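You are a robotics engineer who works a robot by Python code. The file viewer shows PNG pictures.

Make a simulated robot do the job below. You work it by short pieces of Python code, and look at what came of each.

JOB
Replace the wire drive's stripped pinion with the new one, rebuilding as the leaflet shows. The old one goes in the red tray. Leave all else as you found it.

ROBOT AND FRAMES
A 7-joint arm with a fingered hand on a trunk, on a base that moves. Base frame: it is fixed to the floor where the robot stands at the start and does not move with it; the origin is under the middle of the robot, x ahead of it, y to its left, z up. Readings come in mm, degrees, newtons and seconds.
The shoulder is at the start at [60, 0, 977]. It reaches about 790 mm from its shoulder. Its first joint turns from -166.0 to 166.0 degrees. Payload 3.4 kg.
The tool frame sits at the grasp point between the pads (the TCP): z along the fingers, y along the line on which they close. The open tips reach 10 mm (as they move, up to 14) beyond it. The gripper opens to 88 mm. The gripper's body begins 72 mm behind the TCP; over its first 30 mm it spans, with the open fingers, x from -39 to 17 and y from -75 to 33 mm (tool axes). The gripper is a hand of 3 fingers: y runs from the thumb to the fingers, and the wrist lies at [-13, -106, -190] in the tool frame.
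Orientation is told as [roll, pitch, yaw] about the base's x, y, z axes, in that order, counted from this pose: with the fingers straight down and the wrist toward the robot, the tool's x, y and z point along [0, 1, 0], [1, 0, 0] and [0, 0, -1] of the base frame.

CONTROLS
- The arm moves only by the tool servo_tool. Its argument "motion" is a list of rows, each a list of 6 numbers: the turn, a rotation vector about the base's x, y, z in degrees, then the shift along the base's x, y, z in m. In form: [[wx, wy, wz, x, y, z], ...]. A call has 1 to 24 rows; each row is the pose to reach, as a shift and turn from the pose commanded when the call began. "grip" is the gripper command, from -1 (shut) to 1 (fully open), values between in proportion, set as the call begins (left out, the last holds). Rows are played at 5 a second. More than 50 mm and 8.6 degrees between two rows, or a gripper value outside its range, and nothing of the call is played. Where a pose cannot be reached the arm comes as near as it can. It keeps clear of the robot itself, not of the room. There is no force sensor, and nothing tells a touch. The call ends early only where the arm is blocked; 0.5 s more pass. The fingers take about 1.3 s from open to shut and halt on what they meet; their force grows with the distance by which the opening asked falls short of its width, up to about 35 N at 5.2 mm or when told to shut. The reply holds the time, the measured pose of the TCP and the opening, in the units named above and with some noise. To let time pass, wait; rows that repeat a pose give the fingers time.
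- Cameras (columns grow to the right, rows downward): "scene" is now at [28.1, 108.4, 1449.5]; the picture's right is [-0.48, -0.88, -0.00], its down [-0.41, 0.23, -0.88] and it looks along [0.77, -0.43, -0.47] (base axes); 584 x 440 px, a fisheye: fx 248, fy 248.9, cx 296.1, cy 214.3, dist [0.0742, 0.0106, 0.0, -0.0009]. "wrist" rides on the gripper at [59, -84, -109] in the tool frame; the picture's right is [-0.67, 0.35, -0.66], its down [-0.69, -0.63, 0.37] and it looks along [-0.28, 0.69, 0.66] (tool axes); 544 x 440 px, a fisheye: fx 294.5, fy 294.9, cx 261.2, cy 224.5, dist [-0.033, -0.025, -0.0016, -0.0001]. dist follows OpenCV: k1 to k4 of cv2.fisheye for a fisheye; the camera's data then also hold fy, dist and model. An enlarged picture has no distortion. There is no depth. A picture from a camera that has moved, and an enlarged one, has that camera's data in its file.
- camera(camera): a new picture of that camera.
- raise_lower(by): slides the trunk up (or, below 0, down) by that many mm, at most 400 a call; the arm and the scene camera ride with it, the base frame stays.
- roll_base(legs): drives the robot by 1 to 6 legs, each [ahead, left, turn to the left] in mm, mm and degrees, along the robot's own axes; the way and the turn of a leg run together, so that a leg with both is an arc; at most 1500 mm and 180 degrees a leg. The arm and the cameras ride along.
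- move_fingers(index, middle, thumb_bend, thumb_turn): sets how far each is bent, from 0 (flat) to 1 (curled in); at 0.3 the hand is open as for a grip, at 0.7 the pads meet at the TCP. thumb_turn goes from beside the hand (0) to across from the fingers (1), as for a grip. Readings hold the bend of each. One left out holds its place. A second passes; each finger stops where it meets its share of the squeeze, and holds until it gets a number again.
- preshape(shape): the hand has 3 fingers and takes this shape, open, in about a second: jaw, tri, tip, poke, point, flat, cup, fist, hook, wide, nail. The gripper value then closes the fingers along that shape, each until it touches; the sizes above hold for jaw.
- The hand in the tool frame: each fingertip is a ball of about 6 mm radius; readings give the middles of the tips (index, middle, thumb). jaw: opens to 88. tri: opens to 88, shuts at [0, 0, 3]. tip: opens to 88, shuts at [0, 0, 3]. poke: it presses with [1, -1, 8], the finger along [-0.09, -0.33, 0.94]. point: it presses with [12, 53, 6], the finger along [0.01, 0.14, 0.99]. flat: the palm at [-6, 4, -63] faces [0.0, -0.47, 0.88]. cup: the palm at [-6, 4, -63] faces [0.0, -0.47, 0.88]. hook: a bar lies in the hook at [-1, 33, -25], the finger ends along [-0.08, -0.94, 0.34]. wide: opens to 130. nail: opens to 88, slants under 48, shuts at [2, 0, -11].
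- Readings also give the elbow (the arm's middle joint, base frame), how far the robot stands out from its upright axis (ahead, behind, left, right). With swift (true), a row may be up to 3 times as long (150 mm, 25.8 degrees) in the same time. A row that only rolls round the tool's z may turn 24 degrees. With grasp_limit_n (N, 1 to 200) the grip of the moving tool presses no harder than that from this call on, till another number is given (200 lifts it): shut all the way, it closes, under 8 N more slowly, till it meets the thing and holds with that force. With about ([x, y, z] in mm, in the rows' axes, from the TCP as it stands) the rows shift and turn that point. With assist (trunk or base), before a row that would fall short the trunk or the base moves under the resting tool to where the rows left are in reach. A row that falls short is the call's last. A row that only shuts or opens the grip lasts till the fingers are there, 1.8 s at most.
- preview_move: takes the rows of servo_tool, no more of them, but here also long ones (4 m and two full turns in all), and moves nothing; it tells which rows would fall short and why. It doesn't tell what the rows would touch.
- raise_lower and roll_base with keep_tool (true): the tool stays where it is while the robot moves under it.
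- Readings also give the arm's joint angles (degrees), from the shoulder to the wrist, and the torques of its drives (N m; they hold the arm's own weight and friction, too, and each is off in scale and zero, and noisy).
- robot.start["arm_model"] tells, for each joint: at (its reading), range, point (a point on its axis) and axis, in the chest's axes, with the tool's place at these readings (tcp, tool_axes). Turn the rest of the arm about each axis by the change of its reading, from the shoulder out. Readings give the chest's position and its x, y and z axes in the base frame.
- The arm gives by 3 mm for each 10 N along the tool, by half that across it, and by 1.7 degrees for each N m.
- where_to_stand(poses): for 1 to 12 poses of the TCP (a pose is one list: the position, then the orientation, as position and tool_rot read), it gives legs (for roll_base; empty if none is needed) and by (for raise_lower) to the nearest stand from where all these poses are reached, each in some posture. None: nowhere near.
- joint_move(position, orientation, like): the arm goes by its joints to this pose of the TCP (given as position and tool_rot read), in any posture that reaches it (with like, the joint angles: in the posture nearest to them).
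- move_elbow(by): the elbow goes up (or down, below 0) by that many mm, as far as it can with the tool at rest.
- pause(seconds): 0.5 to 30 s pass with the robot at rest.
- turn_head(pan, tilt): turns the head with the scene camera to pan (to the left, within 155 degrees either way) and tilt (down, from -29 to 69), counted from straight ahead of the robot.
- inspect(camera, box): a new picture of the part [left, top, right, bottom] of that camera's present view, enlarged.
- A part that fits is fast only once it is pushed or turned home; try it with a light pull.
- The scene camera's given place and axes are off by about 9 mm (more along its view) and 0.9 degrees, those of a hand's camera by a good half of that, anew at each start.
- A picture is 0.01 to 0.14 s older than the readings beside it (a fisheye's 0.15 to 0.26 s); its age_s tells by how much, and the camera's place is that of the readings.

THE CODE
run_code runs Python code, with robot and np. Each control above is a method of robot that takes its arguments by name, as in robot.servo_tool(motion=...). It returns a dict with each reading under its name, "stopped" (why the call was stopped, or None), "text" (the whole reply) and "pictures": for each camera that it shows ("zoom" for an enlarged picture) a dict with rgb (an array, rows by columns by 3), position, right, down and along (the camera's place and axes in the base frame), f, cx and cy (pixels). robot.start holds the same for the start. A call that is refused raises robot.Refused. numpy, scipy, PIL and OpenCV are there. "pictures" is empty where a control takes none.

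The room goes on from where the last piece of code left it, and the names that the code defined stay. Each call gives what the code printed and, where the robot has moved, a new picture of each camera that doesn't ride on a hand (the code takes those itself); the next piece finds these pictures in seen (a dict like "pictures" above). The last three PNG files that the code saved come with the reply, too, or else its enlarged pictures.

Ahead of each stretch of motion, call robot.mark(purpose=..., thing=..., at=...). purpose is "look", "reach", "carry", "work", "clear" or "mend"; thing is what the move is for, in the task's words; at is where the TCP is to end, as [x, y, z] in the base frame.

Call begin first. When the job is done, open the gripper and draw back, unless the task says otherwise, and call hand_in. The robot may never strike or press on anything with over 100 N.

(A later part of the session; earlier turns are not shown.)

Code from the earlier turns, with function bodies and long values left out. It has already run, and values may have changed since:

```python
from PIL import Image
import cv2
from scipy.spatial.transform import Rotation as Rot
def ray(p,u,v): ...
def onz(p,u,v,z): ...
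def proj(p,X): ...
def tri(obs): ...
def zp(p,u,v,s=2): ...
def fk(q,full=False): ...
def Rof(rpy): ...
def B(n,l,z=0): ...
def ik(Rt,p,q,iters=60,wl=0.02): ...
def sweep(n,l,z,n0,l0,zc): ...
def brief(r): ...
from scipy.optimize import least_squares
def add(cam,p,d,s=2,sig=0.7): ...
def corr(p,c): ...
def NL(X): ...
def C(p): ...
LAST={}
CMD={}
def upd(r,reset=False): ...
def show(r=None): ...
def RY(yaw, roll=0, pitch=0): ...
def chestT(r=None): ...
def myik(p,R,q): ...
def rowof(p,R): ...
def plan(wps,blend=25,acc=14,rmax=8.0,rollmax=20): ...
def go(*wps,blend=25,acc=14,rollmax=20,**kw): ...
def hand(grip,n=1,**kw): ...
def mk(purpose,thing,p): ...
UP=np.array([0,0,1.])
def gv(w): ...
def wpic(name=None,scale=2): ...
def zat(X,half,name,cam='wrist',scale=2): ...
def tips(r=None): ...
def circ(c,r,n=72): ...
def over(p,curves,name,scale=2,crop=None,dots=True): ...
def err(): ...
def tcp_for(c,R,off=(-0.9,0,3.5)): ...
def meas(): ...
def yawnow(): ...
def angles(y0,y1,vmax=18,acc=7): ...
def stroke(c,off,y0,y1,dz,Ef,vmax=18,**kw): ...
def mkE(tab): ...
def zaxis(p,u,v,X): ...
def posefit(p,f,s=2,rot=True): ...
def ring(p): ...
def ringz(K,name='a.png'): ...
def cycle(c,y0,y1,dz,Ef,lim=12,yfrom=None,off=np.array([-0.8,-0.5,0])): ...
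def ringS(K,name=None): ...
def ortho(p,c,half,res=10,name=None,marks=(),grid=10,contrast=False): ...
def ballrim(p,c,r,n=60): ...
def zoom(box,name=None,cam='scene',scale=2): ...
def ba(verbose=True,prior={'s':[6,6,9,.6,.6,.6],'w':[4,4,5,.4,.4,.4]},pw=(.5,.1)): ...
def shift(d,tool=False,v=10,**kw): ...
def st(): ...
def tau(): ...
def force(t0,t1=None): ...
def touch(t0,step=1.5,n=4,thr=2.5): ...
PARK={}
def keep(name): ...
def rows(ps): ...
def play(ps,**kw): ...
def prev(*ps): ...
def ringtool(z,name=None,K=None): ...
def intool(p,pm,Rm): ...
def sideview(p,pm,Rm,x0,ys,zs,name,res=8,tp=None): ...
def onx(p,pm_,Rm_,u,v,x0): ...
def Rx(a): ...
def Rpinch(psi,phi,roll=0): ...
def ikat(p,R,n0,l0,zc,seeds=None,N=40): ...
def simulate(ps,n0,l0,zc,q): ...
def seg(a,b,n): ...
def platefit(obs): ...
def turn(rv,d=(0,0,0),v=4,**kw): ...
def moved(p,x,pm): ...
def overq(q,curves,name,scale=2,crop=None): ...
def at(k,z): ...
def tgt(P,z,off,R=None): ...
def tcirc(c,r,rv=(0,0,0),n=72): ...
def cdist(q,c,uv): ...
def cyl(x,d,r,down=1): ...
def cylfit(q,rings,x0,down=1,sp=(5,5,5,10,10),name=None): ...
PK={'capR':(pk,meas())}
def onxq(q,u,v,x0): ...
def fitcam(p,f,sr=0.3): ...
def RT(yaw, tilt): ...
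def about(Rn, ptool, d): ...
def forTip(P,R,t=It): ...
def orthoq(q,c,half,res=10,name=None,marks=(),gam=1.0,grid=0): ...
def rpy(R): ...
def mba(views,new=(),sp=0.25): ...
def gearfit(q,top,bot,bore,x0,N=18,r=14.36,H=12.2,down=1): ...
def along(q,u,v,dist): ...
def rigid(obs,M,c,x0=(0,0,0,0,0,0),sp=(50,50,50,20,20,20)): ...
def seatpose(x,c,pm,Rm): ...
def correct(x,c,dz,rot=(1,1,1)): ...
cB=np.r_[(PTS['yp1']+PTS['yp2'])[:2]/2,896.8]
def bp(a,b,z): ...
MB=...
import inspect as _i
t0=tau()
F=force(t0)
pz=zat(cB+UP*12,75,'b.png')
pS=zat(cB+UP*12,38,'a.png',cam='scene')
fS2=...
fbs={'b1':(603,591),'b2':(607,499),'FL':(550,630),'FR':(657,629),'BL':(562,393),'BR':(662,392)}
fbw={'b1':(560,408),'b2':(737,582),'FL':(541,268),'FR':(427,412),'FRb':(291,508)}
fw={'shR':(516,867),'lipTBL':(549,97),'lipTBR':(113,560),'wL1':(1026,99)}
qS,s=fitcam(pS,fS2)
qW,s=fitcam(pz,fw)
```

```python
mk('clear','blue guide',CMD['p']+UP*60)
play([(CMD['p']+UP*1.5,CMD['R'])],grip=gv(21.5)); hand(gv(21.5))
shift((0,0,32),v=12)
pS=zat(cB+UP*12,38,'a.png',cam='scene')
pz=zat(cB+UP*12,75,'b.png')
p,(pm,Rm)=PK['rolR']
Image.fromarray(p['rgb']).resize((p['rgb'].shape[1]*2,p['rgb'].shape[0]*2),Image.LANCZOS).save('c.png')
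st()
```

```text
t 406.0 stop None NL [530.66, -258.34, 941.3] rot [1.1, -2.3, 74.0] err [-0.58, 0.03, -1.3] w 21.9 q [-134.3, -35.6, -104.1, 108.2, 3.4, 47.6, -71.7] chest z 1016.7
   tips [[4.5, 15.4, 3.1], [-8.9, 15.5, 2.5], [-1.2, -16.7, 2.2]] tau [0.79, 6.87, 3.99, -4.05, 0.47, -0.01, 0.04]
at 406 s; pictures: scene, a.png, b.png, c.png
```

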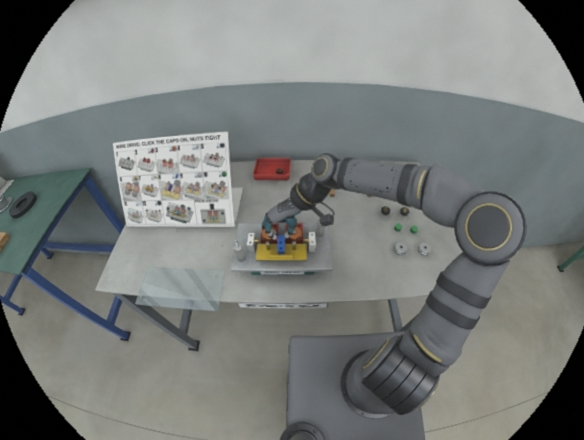

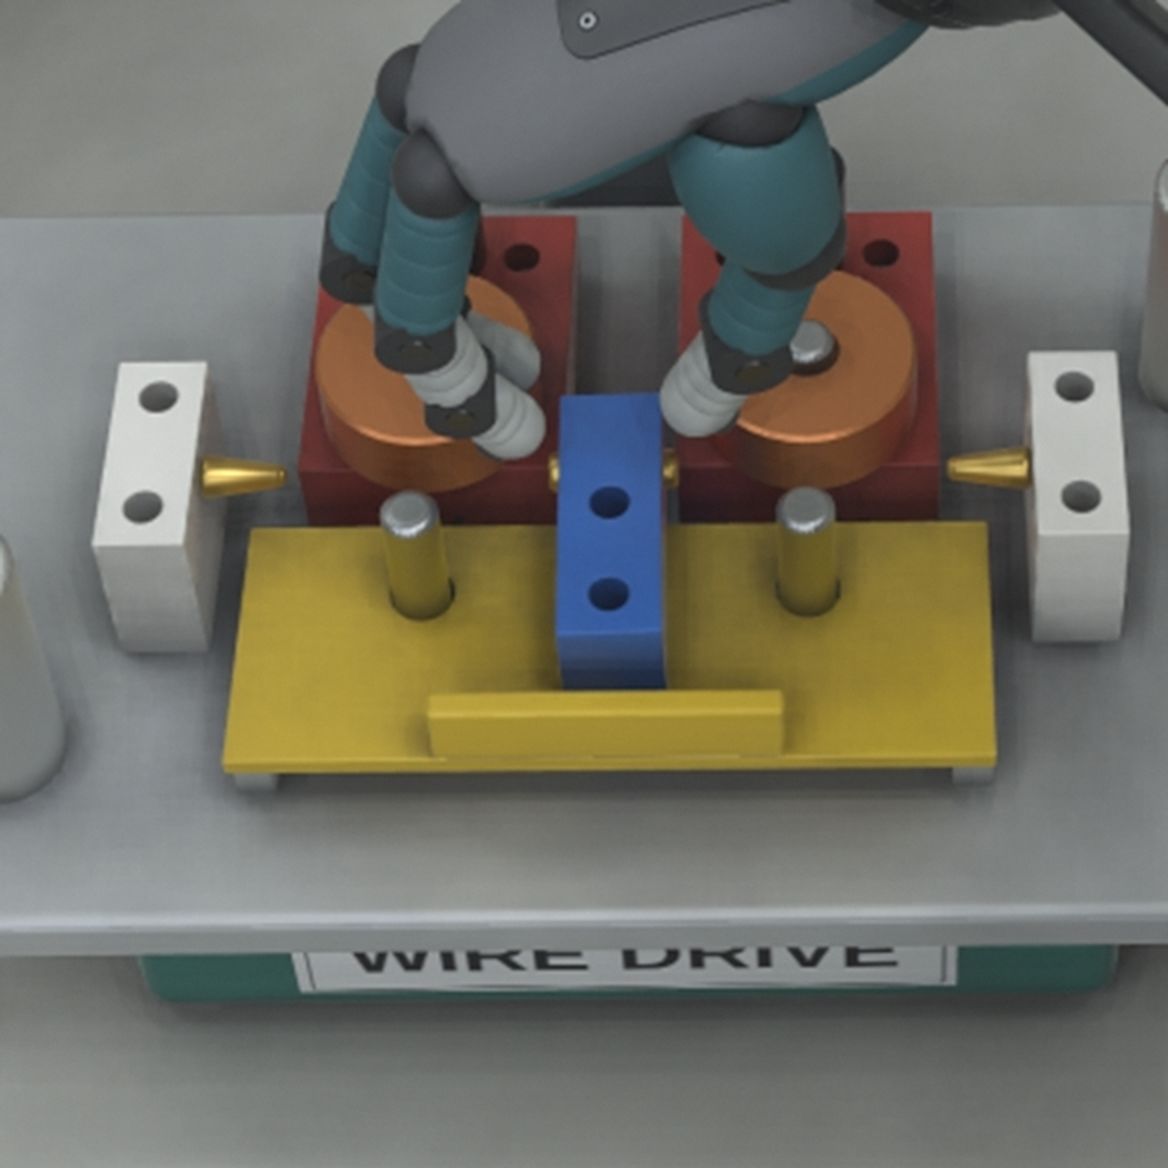

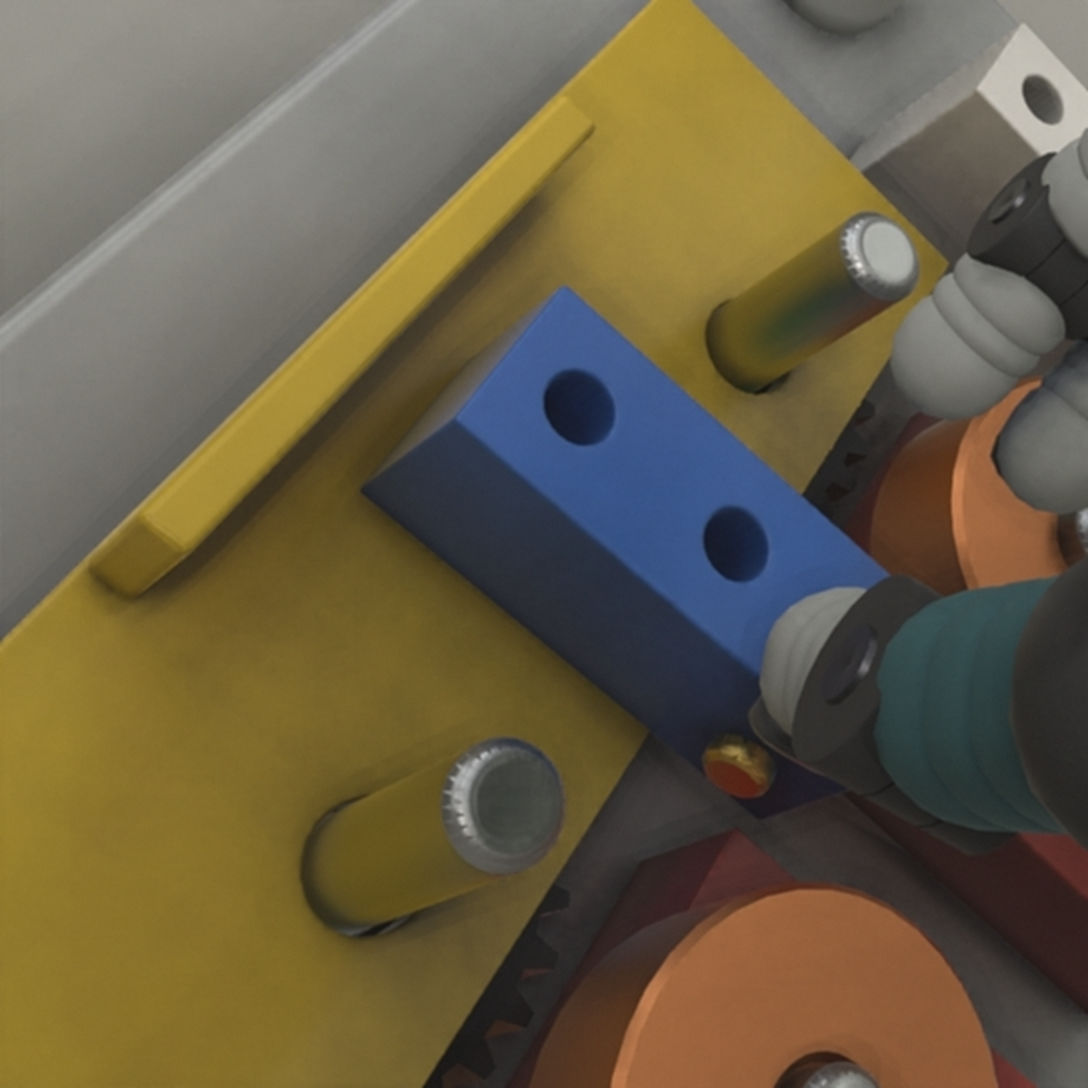

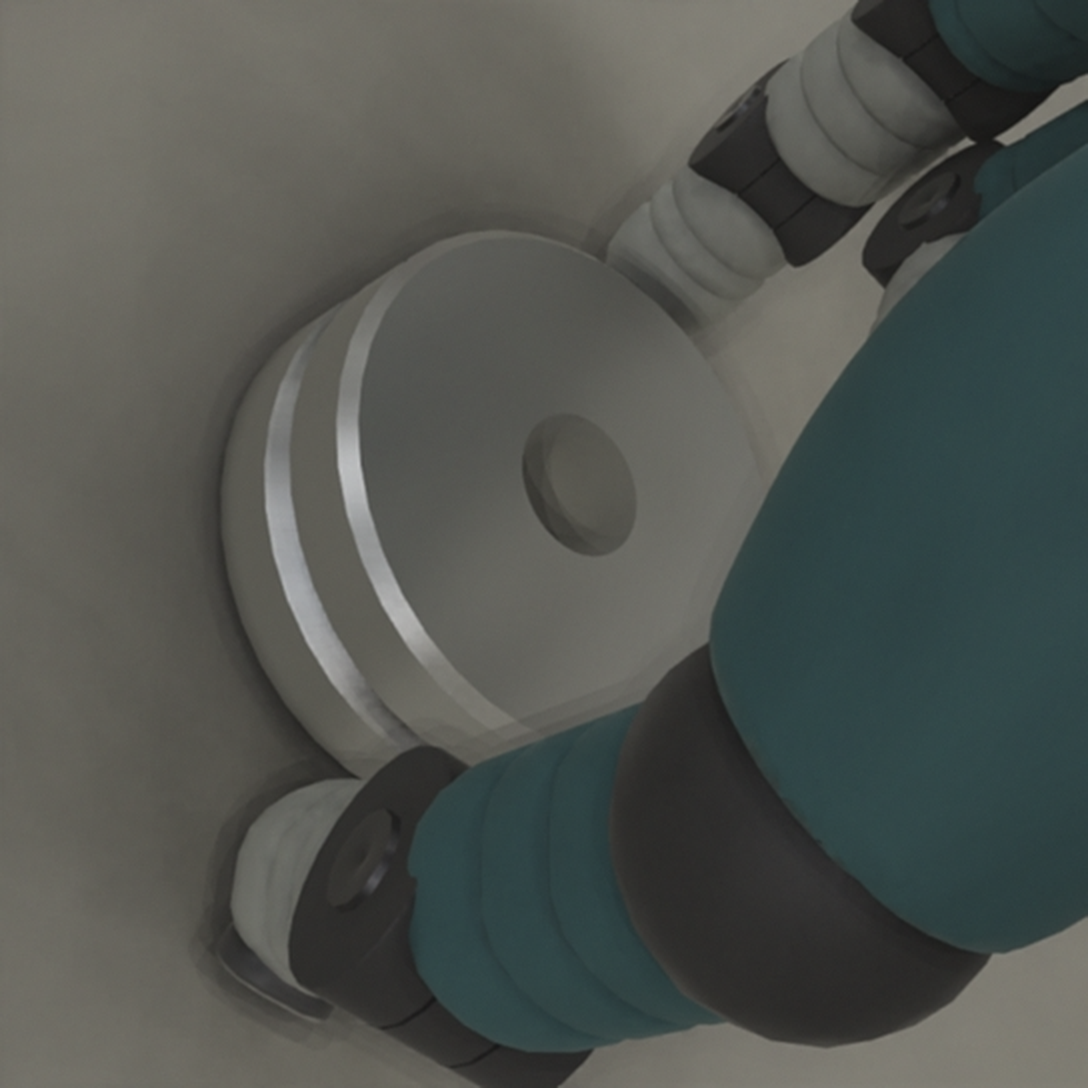

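```python
pP=zat(B(630,-650,830),36,'a.png',cam='scene')
print(proj(C(pP),np.array([B(560,-620,834.3),B(556,-699,834.3),B(641,-632,833.5),B(632,-689,833.5)]))*2+.5)
```

```text
[[508.  816.7]
 [884.5 831.8]
 [456.  524.7]
 [717.  554.8]]
at 406 s; pictures: a.png
```

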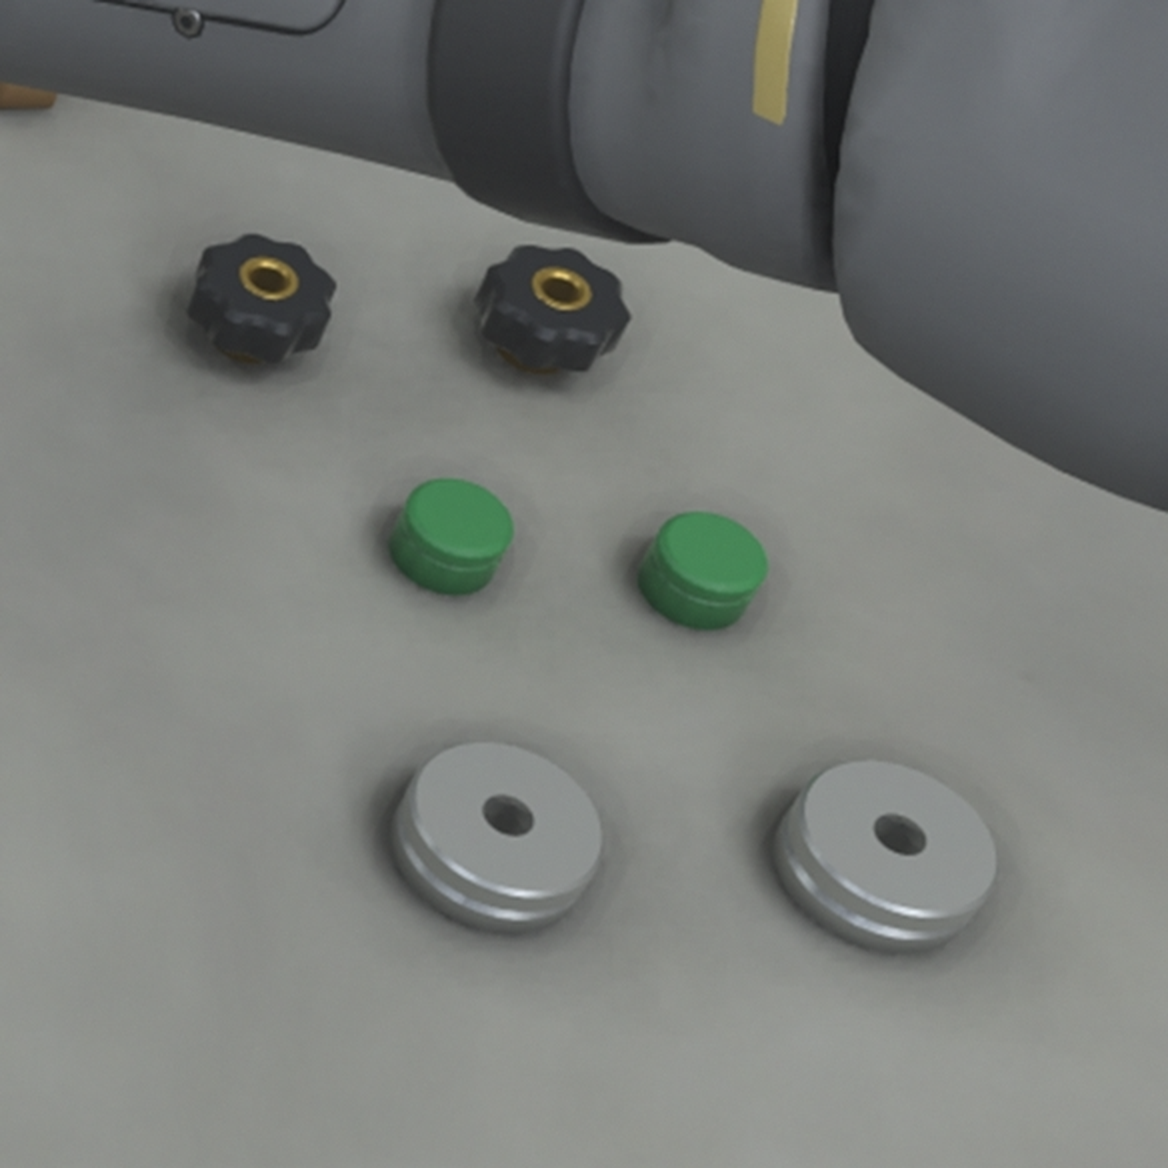

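```python
qP=C(pP)
LOC={'rolR':onz(*zp(qP,508,815),834.3),'rolL':onz(*zp(qP,900,834),834.3),'capR':onz(*zp(qP,459,519),833.5),'capL':onz(*zp(qP,713,554),833.5),'nut2':onz(*zp(qP,269,278),840.8),'nut1':onz(*zp(qP,562,289),840.8)}
for k,v in LOC.items(): print(k,NL(v))
Rr=RY(15)
tgt=LOC['rolR']+UP*28
W=[(CMD['p']+UP*45,CMD['R'],40),(B(540,-400,995),RY(55),45),(tgt+UP*70+B(0,25,0),Rr,45),(tgt,Rr,25)]
ps=plan(W,blend=40); print(len(ps))
prev(*ps[:24])
```

```text
rolR [ 560.4 -620.1  834.3]
rolL [ 555.4 -702.1  834.3]
capR [ 642.7 -633.2  833.5]
capL [ 632.2 -688.2  833.5]
nut2 [ 712.2 -604.5  840.8]
nut1 [ 708.3 -674.3  840.8]
16
every row is in reach
at 406 s; pictures: scene
```

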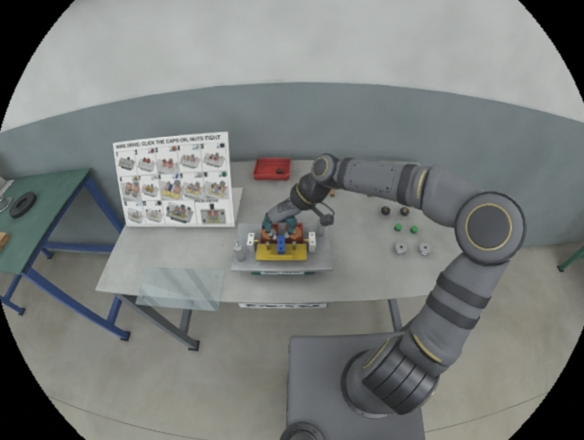

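```python
mk('reach','right steel roller',LOC['rolR'])
play(ps,grip=gv(54)); st()
pz=zat(LOC['rolR'],60,'b.png')
print(proj(C(pz),LOC['rolR'][None])*2+.5)
```

```text
t 409.8 stop None NL [558.55, -619.13, 861.3] rot [0.0, 0.1, -3.2] err [-1.9, 1.01, -1.0] w 52.5 q [-86.0, -31.6, -113.9, 123.1, 0.7, 18.8, -53.7] chest z 1016.7
   tips [[5.0, 33.9, 3.7], [-8.5, 32.8, 3.6], [-0.6, -33.5, 1.8]] tau [0.07, 5.82, 2.85, -3.61, 0.08, -0.29, 0.13]
[[587.1 506.3]]
at 410 s; pictures: scene, b.png
```

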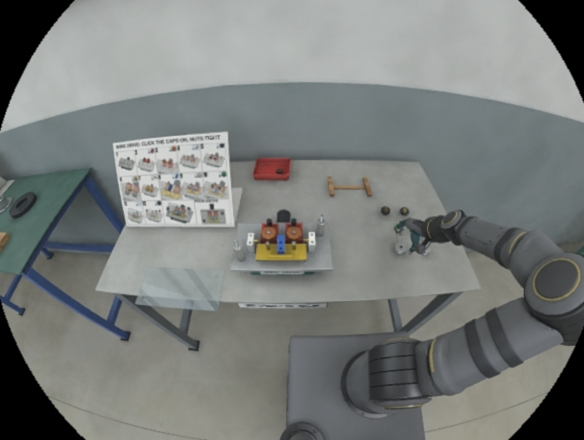

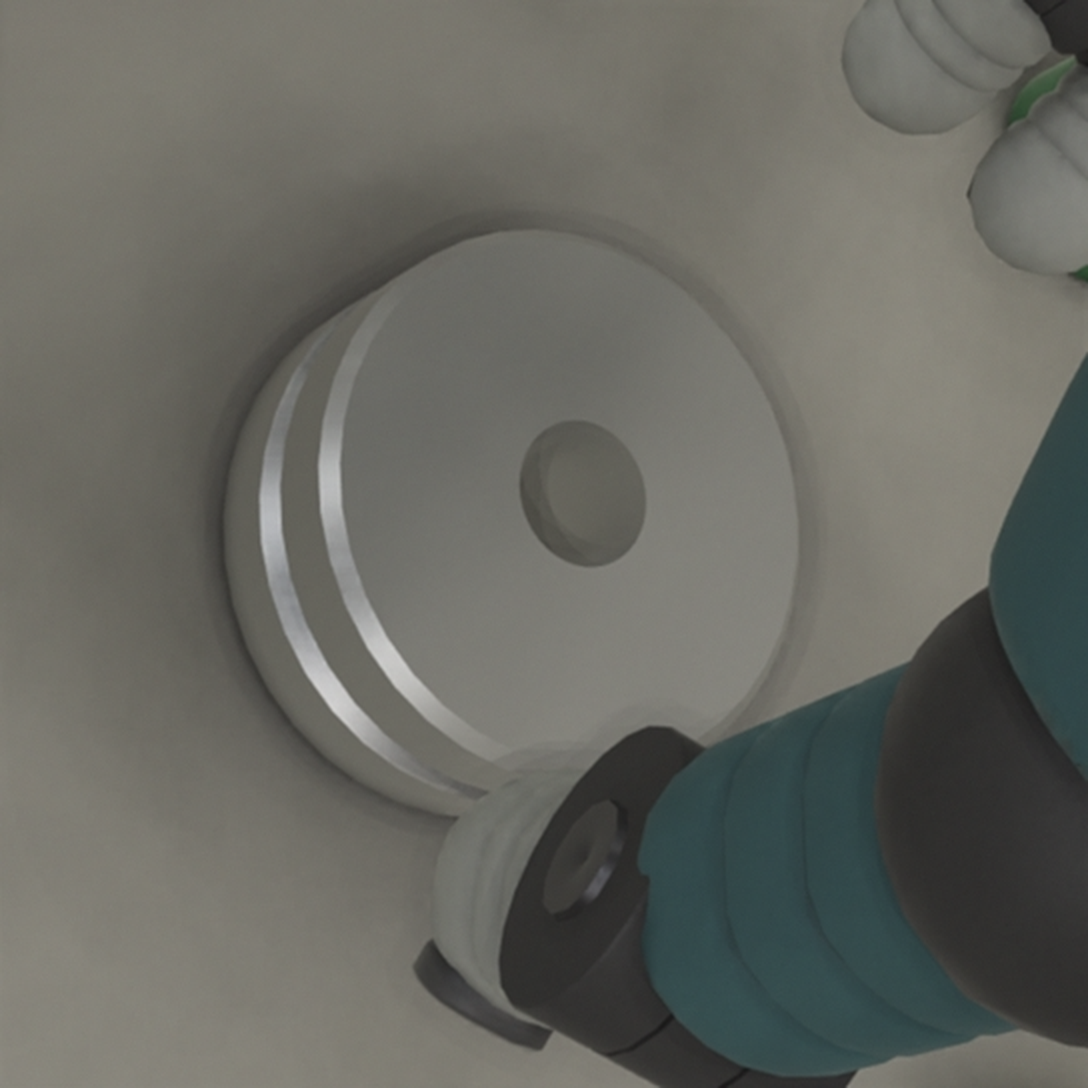

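```python
pm,Rm=meas()
qW=C(pz)
hole=[(520,487),(577,420),(646,500),(590,566),(535,440),(627,442),(632,548),(540,542)]
topin=[(342,470),(352,390),(372,340),(352,560),(385,635),(430,692),(470,727)]
toplo=[(319,470),(331,385),(329,560),(362,635),(405,695),(450,737)]
far=[(530,229),(620,249),(700,303),(760,380),(798,520),(780,640)]
bot=[(225,520),(240,430),(243,620),(290,712),(360,778),(420,806)]
X0=LOC['rolR']
def rf(x): 
    c=np.r_[x[:2],834.3]
    return np.concatenate([cdist(qW,circ(c-UP*d,r,144),uv) for d,r,uv in [(0,x[2],hole),(0,x[3],topin),(x[4],x[5],toplo),(0,x[3],far[1:]),(x[6],x[5],bot)]])
s=least_squares(rf,np.r_[X0[:2],5.3,19,1,20,15]); print(NL(np.r_[s.x[:2],834.3]),s.x[2:].round(2),s.fun.round(1))
pS=zat(LOC['rolR'],30,'a.png',cam='scene')
```

```text
[ 561.  -619.2  834.3] [ 5.3 19.2  0.7 20.3 14.3] [ 0.5 -1.8 -1.6  0.  -1.2  1.6  0.5  2.2 -2.4 -1.5 -1.   1.1  1.   0.1  0.9 -0.2  0.2  2.  -0.5 -1.1 -0.5  1.9 -0.1  0.6 -1.   0.6  1.7  2.3 -1.2 -0.6 -0.6
 -1.3]
at 410 s; pictures: a.png
```

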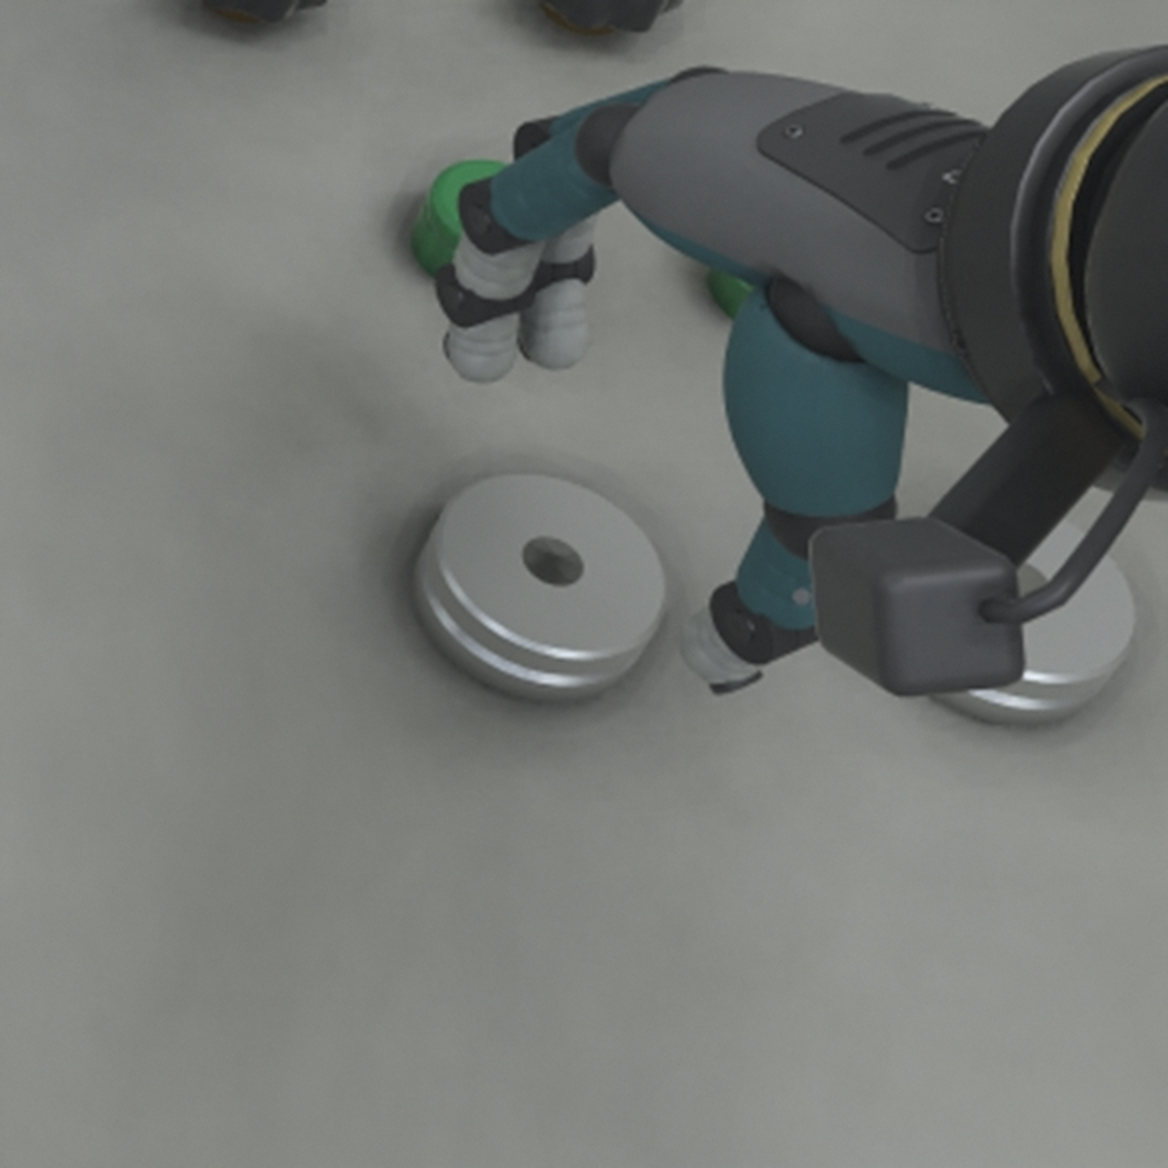

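```python
Xr=np.r_[s.x[:2],834.3]; Xr=Xr+(qW['position']-Xr)*0.004
Rr=RT(15,1.8); offR=np.array([-1.4,0.4,-0.3])
tp=Xr-Rr@offR; e=err(); e[2]=0
print(NL(tp),NL(e))
go((tp-e*0.7,Rr,10)); st()
pz=zat(Xr,60,'b.png')
```

```text
[ 559.9 -617.9  834.6] [-1.9  1.   0. ]
t 410.9 stop None NL [560.61, -619.29, 835.9] rot [0.2, -1.8, -3.3] err [-0.63, -0.71, 1.34] w 52.5 q [-88.3, -36.9, -117.4, 124.5, -1.7, 12.9, -55.4] chest z 1016.7
   tips [[5.0, 33.9, 3.7], [-8.5, 32.8, 3.6], [-0.6, -33.5, 1.8]] tau [0.7, 6.58, 3.67, -3.0, 0.05, -0.28, 0.05]
at 411 s; pictures: scene, b.png
```

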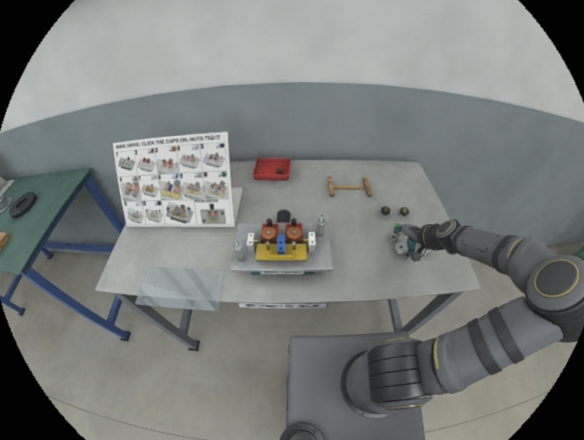

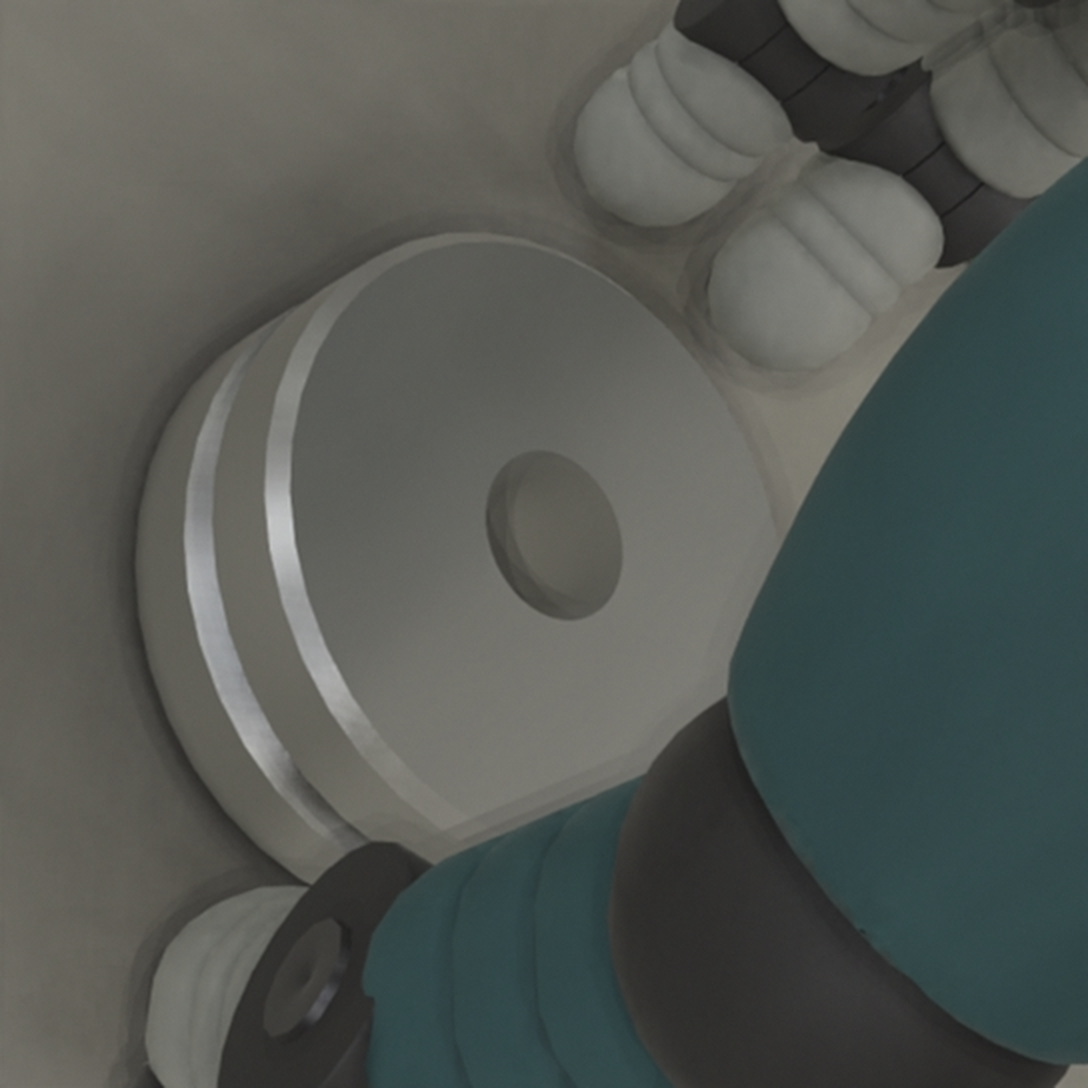

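```python
pm,Rm=meas(); qW=C(pz)
hole=[(486,520),(540,450),(622,545),(570,619),(500,472),(597,476),(610,598),(512,588)]
topin=[(291,490),(298,405),(325,337),(300,580),(335,670),(385,745),(425,788)]
toplo=[(265,490),(273,400),(275,585),(310,675),(357,750)]
far=[(600,273),(680,345),(750,450)]
bot=[(136,560),(152,450),(152,670),(200,772),(270,853)]
def rf2(x,q,D):
    return np.concatenate([cdist(q,circ(x[:3]-UP*d,r,144),uv) for d,r,uv in D])
D=[(0,5.28,hole),(0,19.1,topin),(0.75,20.15,toplo),(0,19.1,far),(14.3,20.15,bot)]
s=least_squares(lambda x:rf2(x,qW,D),Xr); print(NL(s.x),s.fun.round(1)); print('in tool',Rm.T@(s.x-pm))
```

```text
[ 559.  -619.4  835.4] [-0.1  0.  -0.1 -1.5 -1.5  4.1 -0.5 -0.5 -2.8 -1.8 -2.9  1.2  0.4 -0.4  0.6 -0.4  0.8  2.5  0.6  0.2 -0.1 -3.4 -0.   0.9  2.8  1.2 -0.5 -1.1]
in tool [ 0.3 -1.6  0.4]
at 411 s; pictures: none, as the robot has not moved
```

```python
shift((1.3,-1.5,1.3),tool=True,v=4)
t0=tau()
hand(gv(32),grasp_limit_n=18); st(); print(force(t0))
pz0=zat(Xr,60,'a.png'); pm0,Rm0=meas()
mk('carry','right steel roller',at('capR',922))
shift((0,0,22),v=8); st(); print(force(t0))
pz=zat(CMD['p'],60,'b.png')
```

```text
t 413.2 stop None NL [558.24, -618.18, 833.0] rot [0.1, -1.9, -3.3] err [-1.25, -0.47, -0.21] w 31.6 q [-87.9, -37.0, -117.2, 125.0, -1.8, 12.5, -55.6] chest z 1016.7
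   tips [[5.6, 21.2, 3.0], [-9.9, 21.9, 3.6], [0.5, -23.6, 2.1]] tau [0.44, 7.17, 3.24, -3.07, 0.11, -0.1, 0.09]
[ 0.6 -0.1 -0.5]
t 414.5 stop None NL [559.44, -616.41, 853.9] rot [0.1, -1.9, -3.3] err [-0.04, 1.29, -1.31] w 32.7 q [-84.6, -34.0, -112.9, 124.8, -0.4, 15.7, -54.5] chest z 1016.7
   tips [[4.6, 21.1, 3.2], [-8.2, 21.9, 3.8], [-0.7, -24.0, 1.8]] tau [0.45, 6.46, 3.69, -3.85, 0.24, -0.25, 0.09]
[-0.3 -0.2 -1.8]
at 415 s; pictures: scene, a.png, b.png
```

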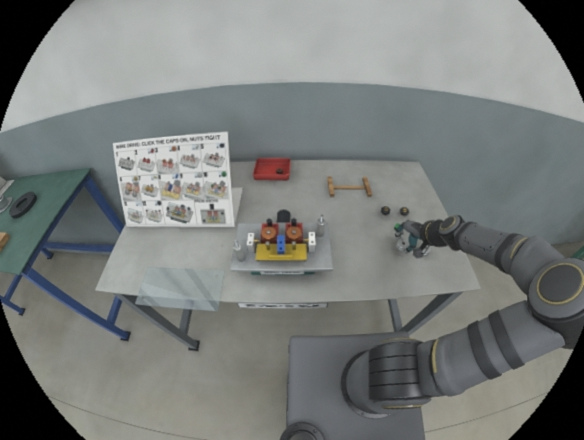

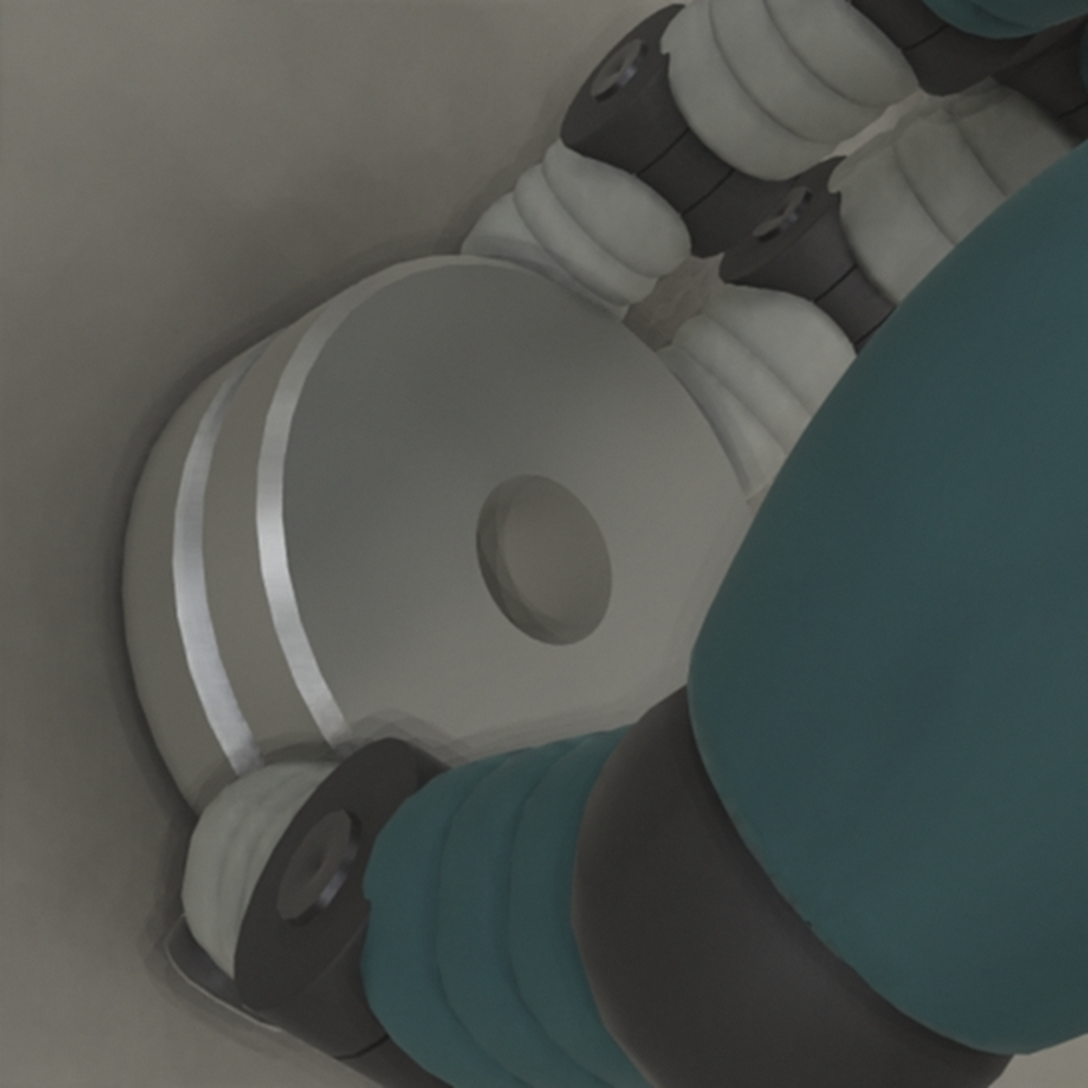

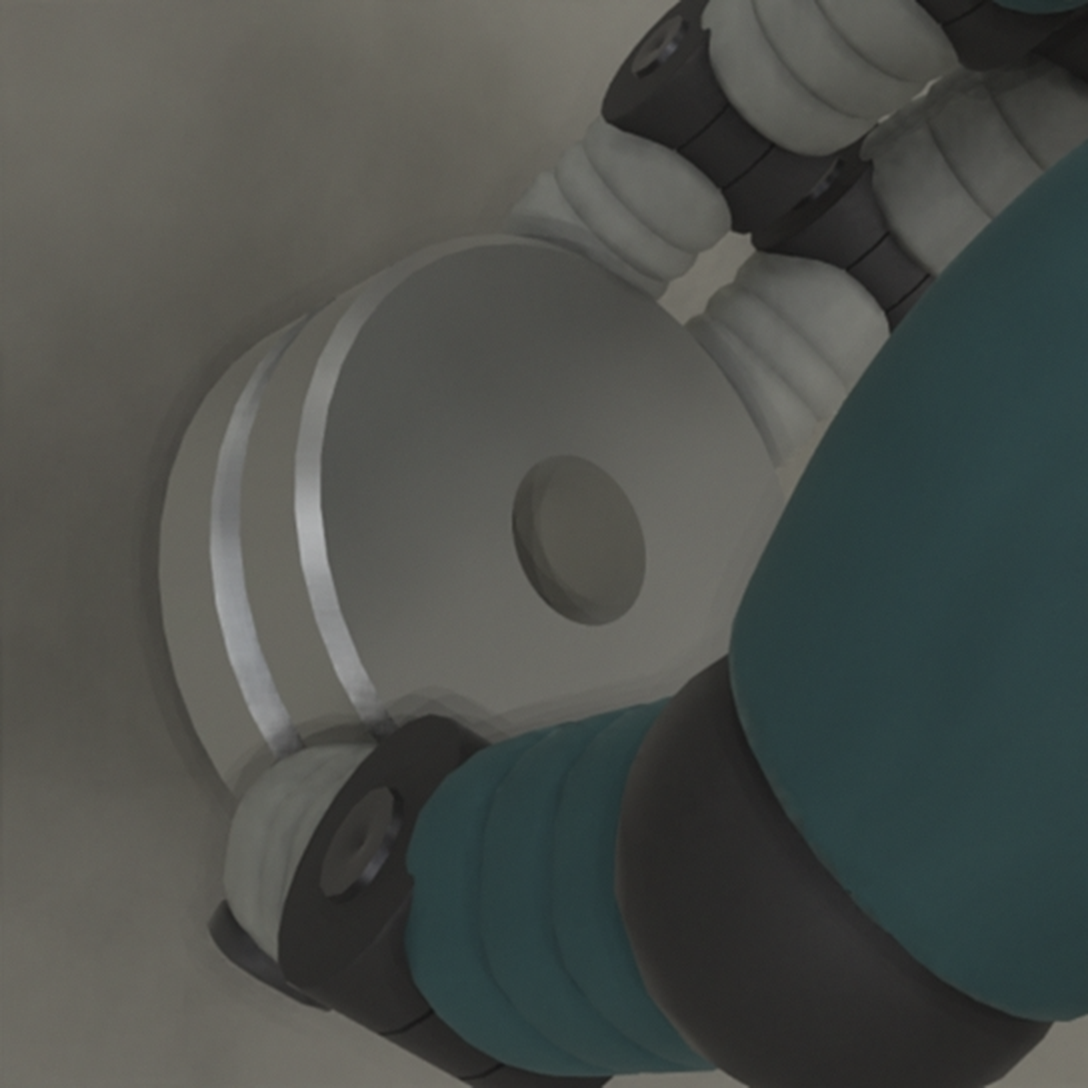

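```python
from scipy import ndimage as ndi
def snap(p,uvs,center=None,w=5):
    """refine manual edge points along the local gradient direction"""
    g=cv2.GaussianBlur(cv2.resize(p['rgb'],None,fx=2,fy=2,interpolation=cv2.INTER_CUBIC).astype(np.float32),(0,0),1.6)
    gx=cv2.Sobel(g,cv2.CV_32F,1,0); gy=cv2.Sobel(g,cv2.CV_32F,0,1); out=[]
    A=cv2.GaussianBlur((gx*gx).sum(2),(0,0),3);Bq=cv2.GaussianBlur((gx*gy).sum(2),(0,0),3);Cq=cv2.GaussianBlur((gy*gy).sum(2),(0,0),3)
    mag=np.sqrt((gx*gx+gy*gy).sum(2))
    for u,v in uvs:
        iu,iv=int(round(u)),int(round(v)); th=0.5*np.arctan2(2*Bq[iv,iu],A[iv,iu]-Cq[iv,iu]); n=np.array([np.cos(th),np.sin(th)]); t=np.array([-n[1],n[0]])
        ss=np.arange(-w,w+.01,.25); pr=np.zeros_like(ss)
        for k in (-4,-2,0,2,4):
            P=np.array([u,v])+k*t+ss[:,None]*n; pr+=ndi.map_coordinates(mag,[P[:,1],P[:,0]],order=1)
        out.append(np.array([u,v])+n*ss[pr.argmax()])
    return out
RM=dict(hole=(0,5.28),topin=(0,19.1),toplo=(0.75,20.15),far=(0,19.1),bot=(14.3,20.15))
def rolfit(p,pts,x0=(-1,0,0,0,0),name=None):
    q=intool(p,*meas_of(p)); return cylfit(q,[(RM[k][0],RM[k][1],snap(p,v,w=3)) for k,v in pts.items()],np.array(x0,float),name=name)
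A0=dict(hole=[(476,541),(532,475),(611,572),(558,644),(490,495),(587,503),(600,622),(500,610)],topin=[(282,515),(290,425),(318,358),(292,600),(325,682)],toplo=[(256,515),(264,420),(267,605),(300,693)],far=[(580,290),(690,380),(725,440)],bot=[(123,590),(140,475),(138,690),(175,778)])
A1_=dict(hole=[(513,522),(567,455),(646,555),(594,625),(526,476),(622,484),(635,602),(538,592)],topin=[(320,495),(328,405),(356,337),(330,580),(360,660)],toplo=[(295,495),(303,400),(305,585),(336,670)],far=[(620,270),(725,362),(760,420)],bot=[(160,565),(177,455),(176,670),(215,760)])
def rolfit(p,pts,pm,Rm,x0=(-1,0,0,0,0),name=None):
    q=intool(p,pm,Rm); return cylfit(q,[(RM[k][0],RM[k][1],snap(p,v,w=3)) for k,v in pts.items()],np.array(x0,float),name=name)
pm,Rm=meas()
x0_=rolfit(pz0,A0,pm0,Rm0,name='a.png'); x1_=rolfit(pz,A1_,pm,Rm,name='b.png')
print('true down in tool',np.degrees(Rm0.T@-UP))
```

```text
cyl [-1.5, -0.84, -2.65, 1.92, 0.55] sd [0.1, 0.18, 0.24, 0.25, 0.29] res [-1.2, 1.2, 1.5, 1.2, -1.2, 0.7, 2.0, -0.2, 0.7, 1.1, 2.0, 1.8, 2.5, -1.1, -0.4, -0.4, -0.3, 3.4, -3.0, -3.6, -1.5, 1.7, -2.2, -1.3]
cyl [-1.69, -2.2, -4.32, 1.44, 1.66] sd [0.1, 0.17, 0.24, 0.25, 0.3] res [-1.4, 1.4, 1.9, 1.6, -0.9, 1.6, 2.0, -0.2, 0.9, 0.8, 2.0, 2.0, 2.3, -0.7, -0.6, -0.3, -0.1, 3.1, -1.0, -6.3, -1.2, 1.0, -2.2, -1.2]
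true down in tool [-0.1 -1.9 57.3]
at 415 s; pictures: a.png, b.png
```

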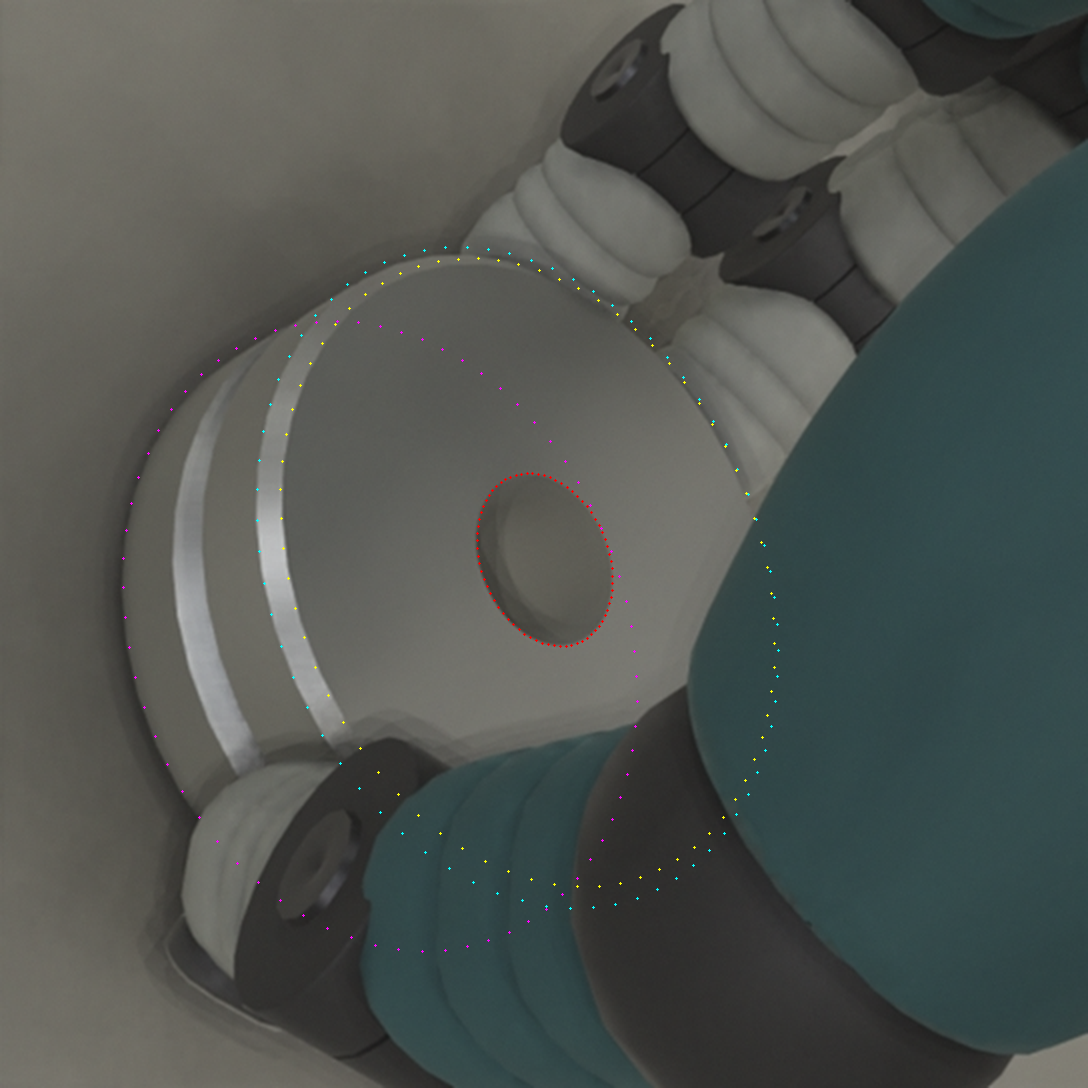

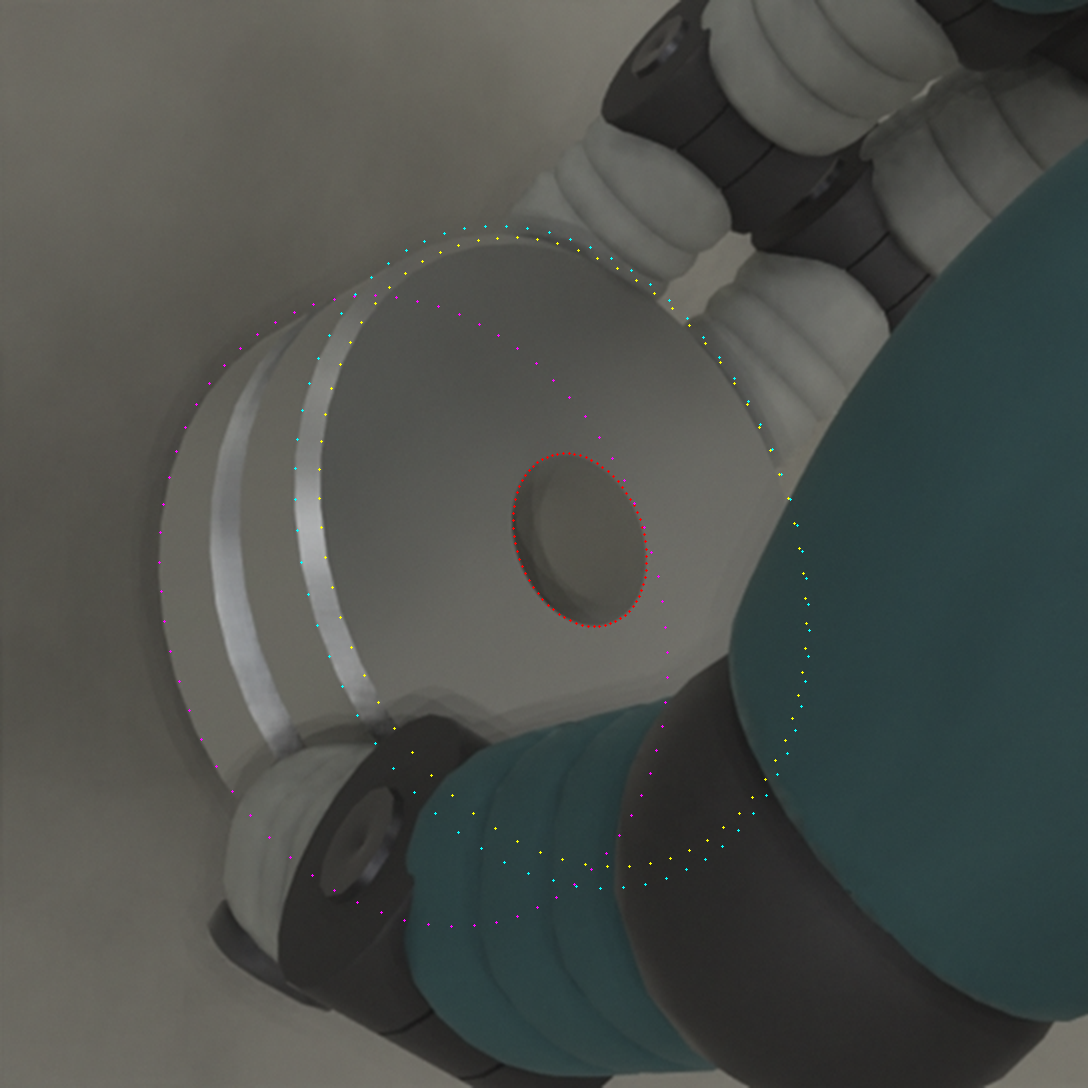

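```python
def gradimg(p):
    g=cv2.GaussianBlur(cv2.resize(p['rgb'],None,fx=2,fy=2,interpolation=cv2.INTER_CUBIC).astype(np.float32),(0,0),1.3)
    return cv2.Sobel(g,cv2.CV_32F,1,0),cv2.Sobel(g,cv2.CV_32F,0,1)
def arc(q,x,d,r,az):
    """x: centre of top (base), tilt about n,l in deg; az: deg from the direction to the camera, clockwise from above"""
    Rr_=Rot.from_rotvec(np.radians(B(x[3],x[4],0))).as_matrix(); v=q['position']-x[:3]; a0=np.arctan2(v[1],v[0]); a=a0-np.radians(az)
    return x[:3]+np.stack([r*np.cos(a),r*np.sin(a),-d+0*a],1)@Rr_.T
def px(q,X): return proj(q,X)*2+.5
def search(q,G,x,d,r,az,w):
    P=px(q,arc(q,x,d,r,az)); T_=px(q,arc(q,x,d,r,az+.5))-P; T_/=np.linalg.norm(T_,axis=1)[:,None]; N=np.stack([-T_[:,1],T_[:,0]],1)
    ss=np.arange(-w,w+.01,.25); out=[]
    for p_,t,n in zip(P,T_,N):
        acc=np.zeros((len(ss),3))
        for k in (-3,-1.5,0,1.5,3):
            Q=p_+k*t+ss[:,None]*n
            for c in range(3): acc[:,c]+=n[0]*ndi.map_coordinates(G[0][...,c],[Q[:,1],Q[:,0]],order=1)+n[1]*ndi.map_coordinates(G[1][...,c],[Q[:,1],Q[:,0]],order=1)
        out.append(p_+n*ss[np.linalg.norm(acc,axis=1).argmax()])
    return np.array(out),N
def densefit(q,x0,curves,ws=(7,4,3),sp=(20,20,20,10,10),name=None,free=None):
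    G=gradimg(q); x=np.array(x0,float); x00=x.copy(); curves=[list(c) for c in curves]; free=free or []
    y=np.r_[x,[curves[i][j] for i,j in free]]
    def cv(y):
        cs=[list(c) for c in curves]
        for k,(i,j) in enumerate(free): cs[i][j]=y[5+k]
        return cs
    for w in ws:
        obs=[search(q,G,y[:5],d,r,az,w) for d,r,az in cv(y)]
        def res(z):
            z=z+y
            return np.concatenate([((px(q,arc(q,z[:5],d,r,az))-o[0])*o[1]).sum(1) for (d,r,az),o in zip(cv(z),obs)]+[(z[:5]-x00)/np.array(sp)])
        s=least_squares(res,np.zeros(len(y)),loss='soft_l1',f_scale=0.7); y=y+s.x
    sd=np.sqrt(np.diag(np.linalg.pinv(s.jac.T@s.jac)))
    print('top NL',np.round(NL(y[:3]),2).tolist(),'tilt',np.round(y[3:5],2).tolist(),'free',np.round(y[5:],2).tolist(),'sd',np.round(sd,2).tolist(),'rms %.2f'%np.sqrt(np.mean(s.fun[:-5]**2)))
    if name: overq(q,[arc(q,y[:5],d,r,az) for d,r,az in cv(y)],name)
    return y
A=lambda a,b,s=4: np.arange(a,b+.1,s)
q=C(pz0); x=np.r_[pm0+Rm0@np.array([-2.4,0.6,-0.8]),0,0]
cur=[(0,5.25,A(0,350,10)),(0,19.1,A(-20,115)),(0.9,20,A(-20,60)),(0.9,20,A(88,115)),(15,20,A(-22,62)),(0,19.1,A(135,180))]
y=densefit(q,x,cur,name='a.png',free=[(0,1),(1,1),(2,0),(4,0),(5,1)]); print(Rm0.T@(y[:3]-pm0))
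```

```text
top NL [558.88, -620.13, 834.31] tilt [-0.07, 0.18] free [5.29, 19.03, 1.09, 15.07, 19.06] sd [0.15, 0.09, 0.19, 0.11, 0.13, 0.02, 0.03, 0.06, 0.09, 0.07] rms 0.73
[-2.   0.2 -1.3]
at 415 s; pictures: a.png
```

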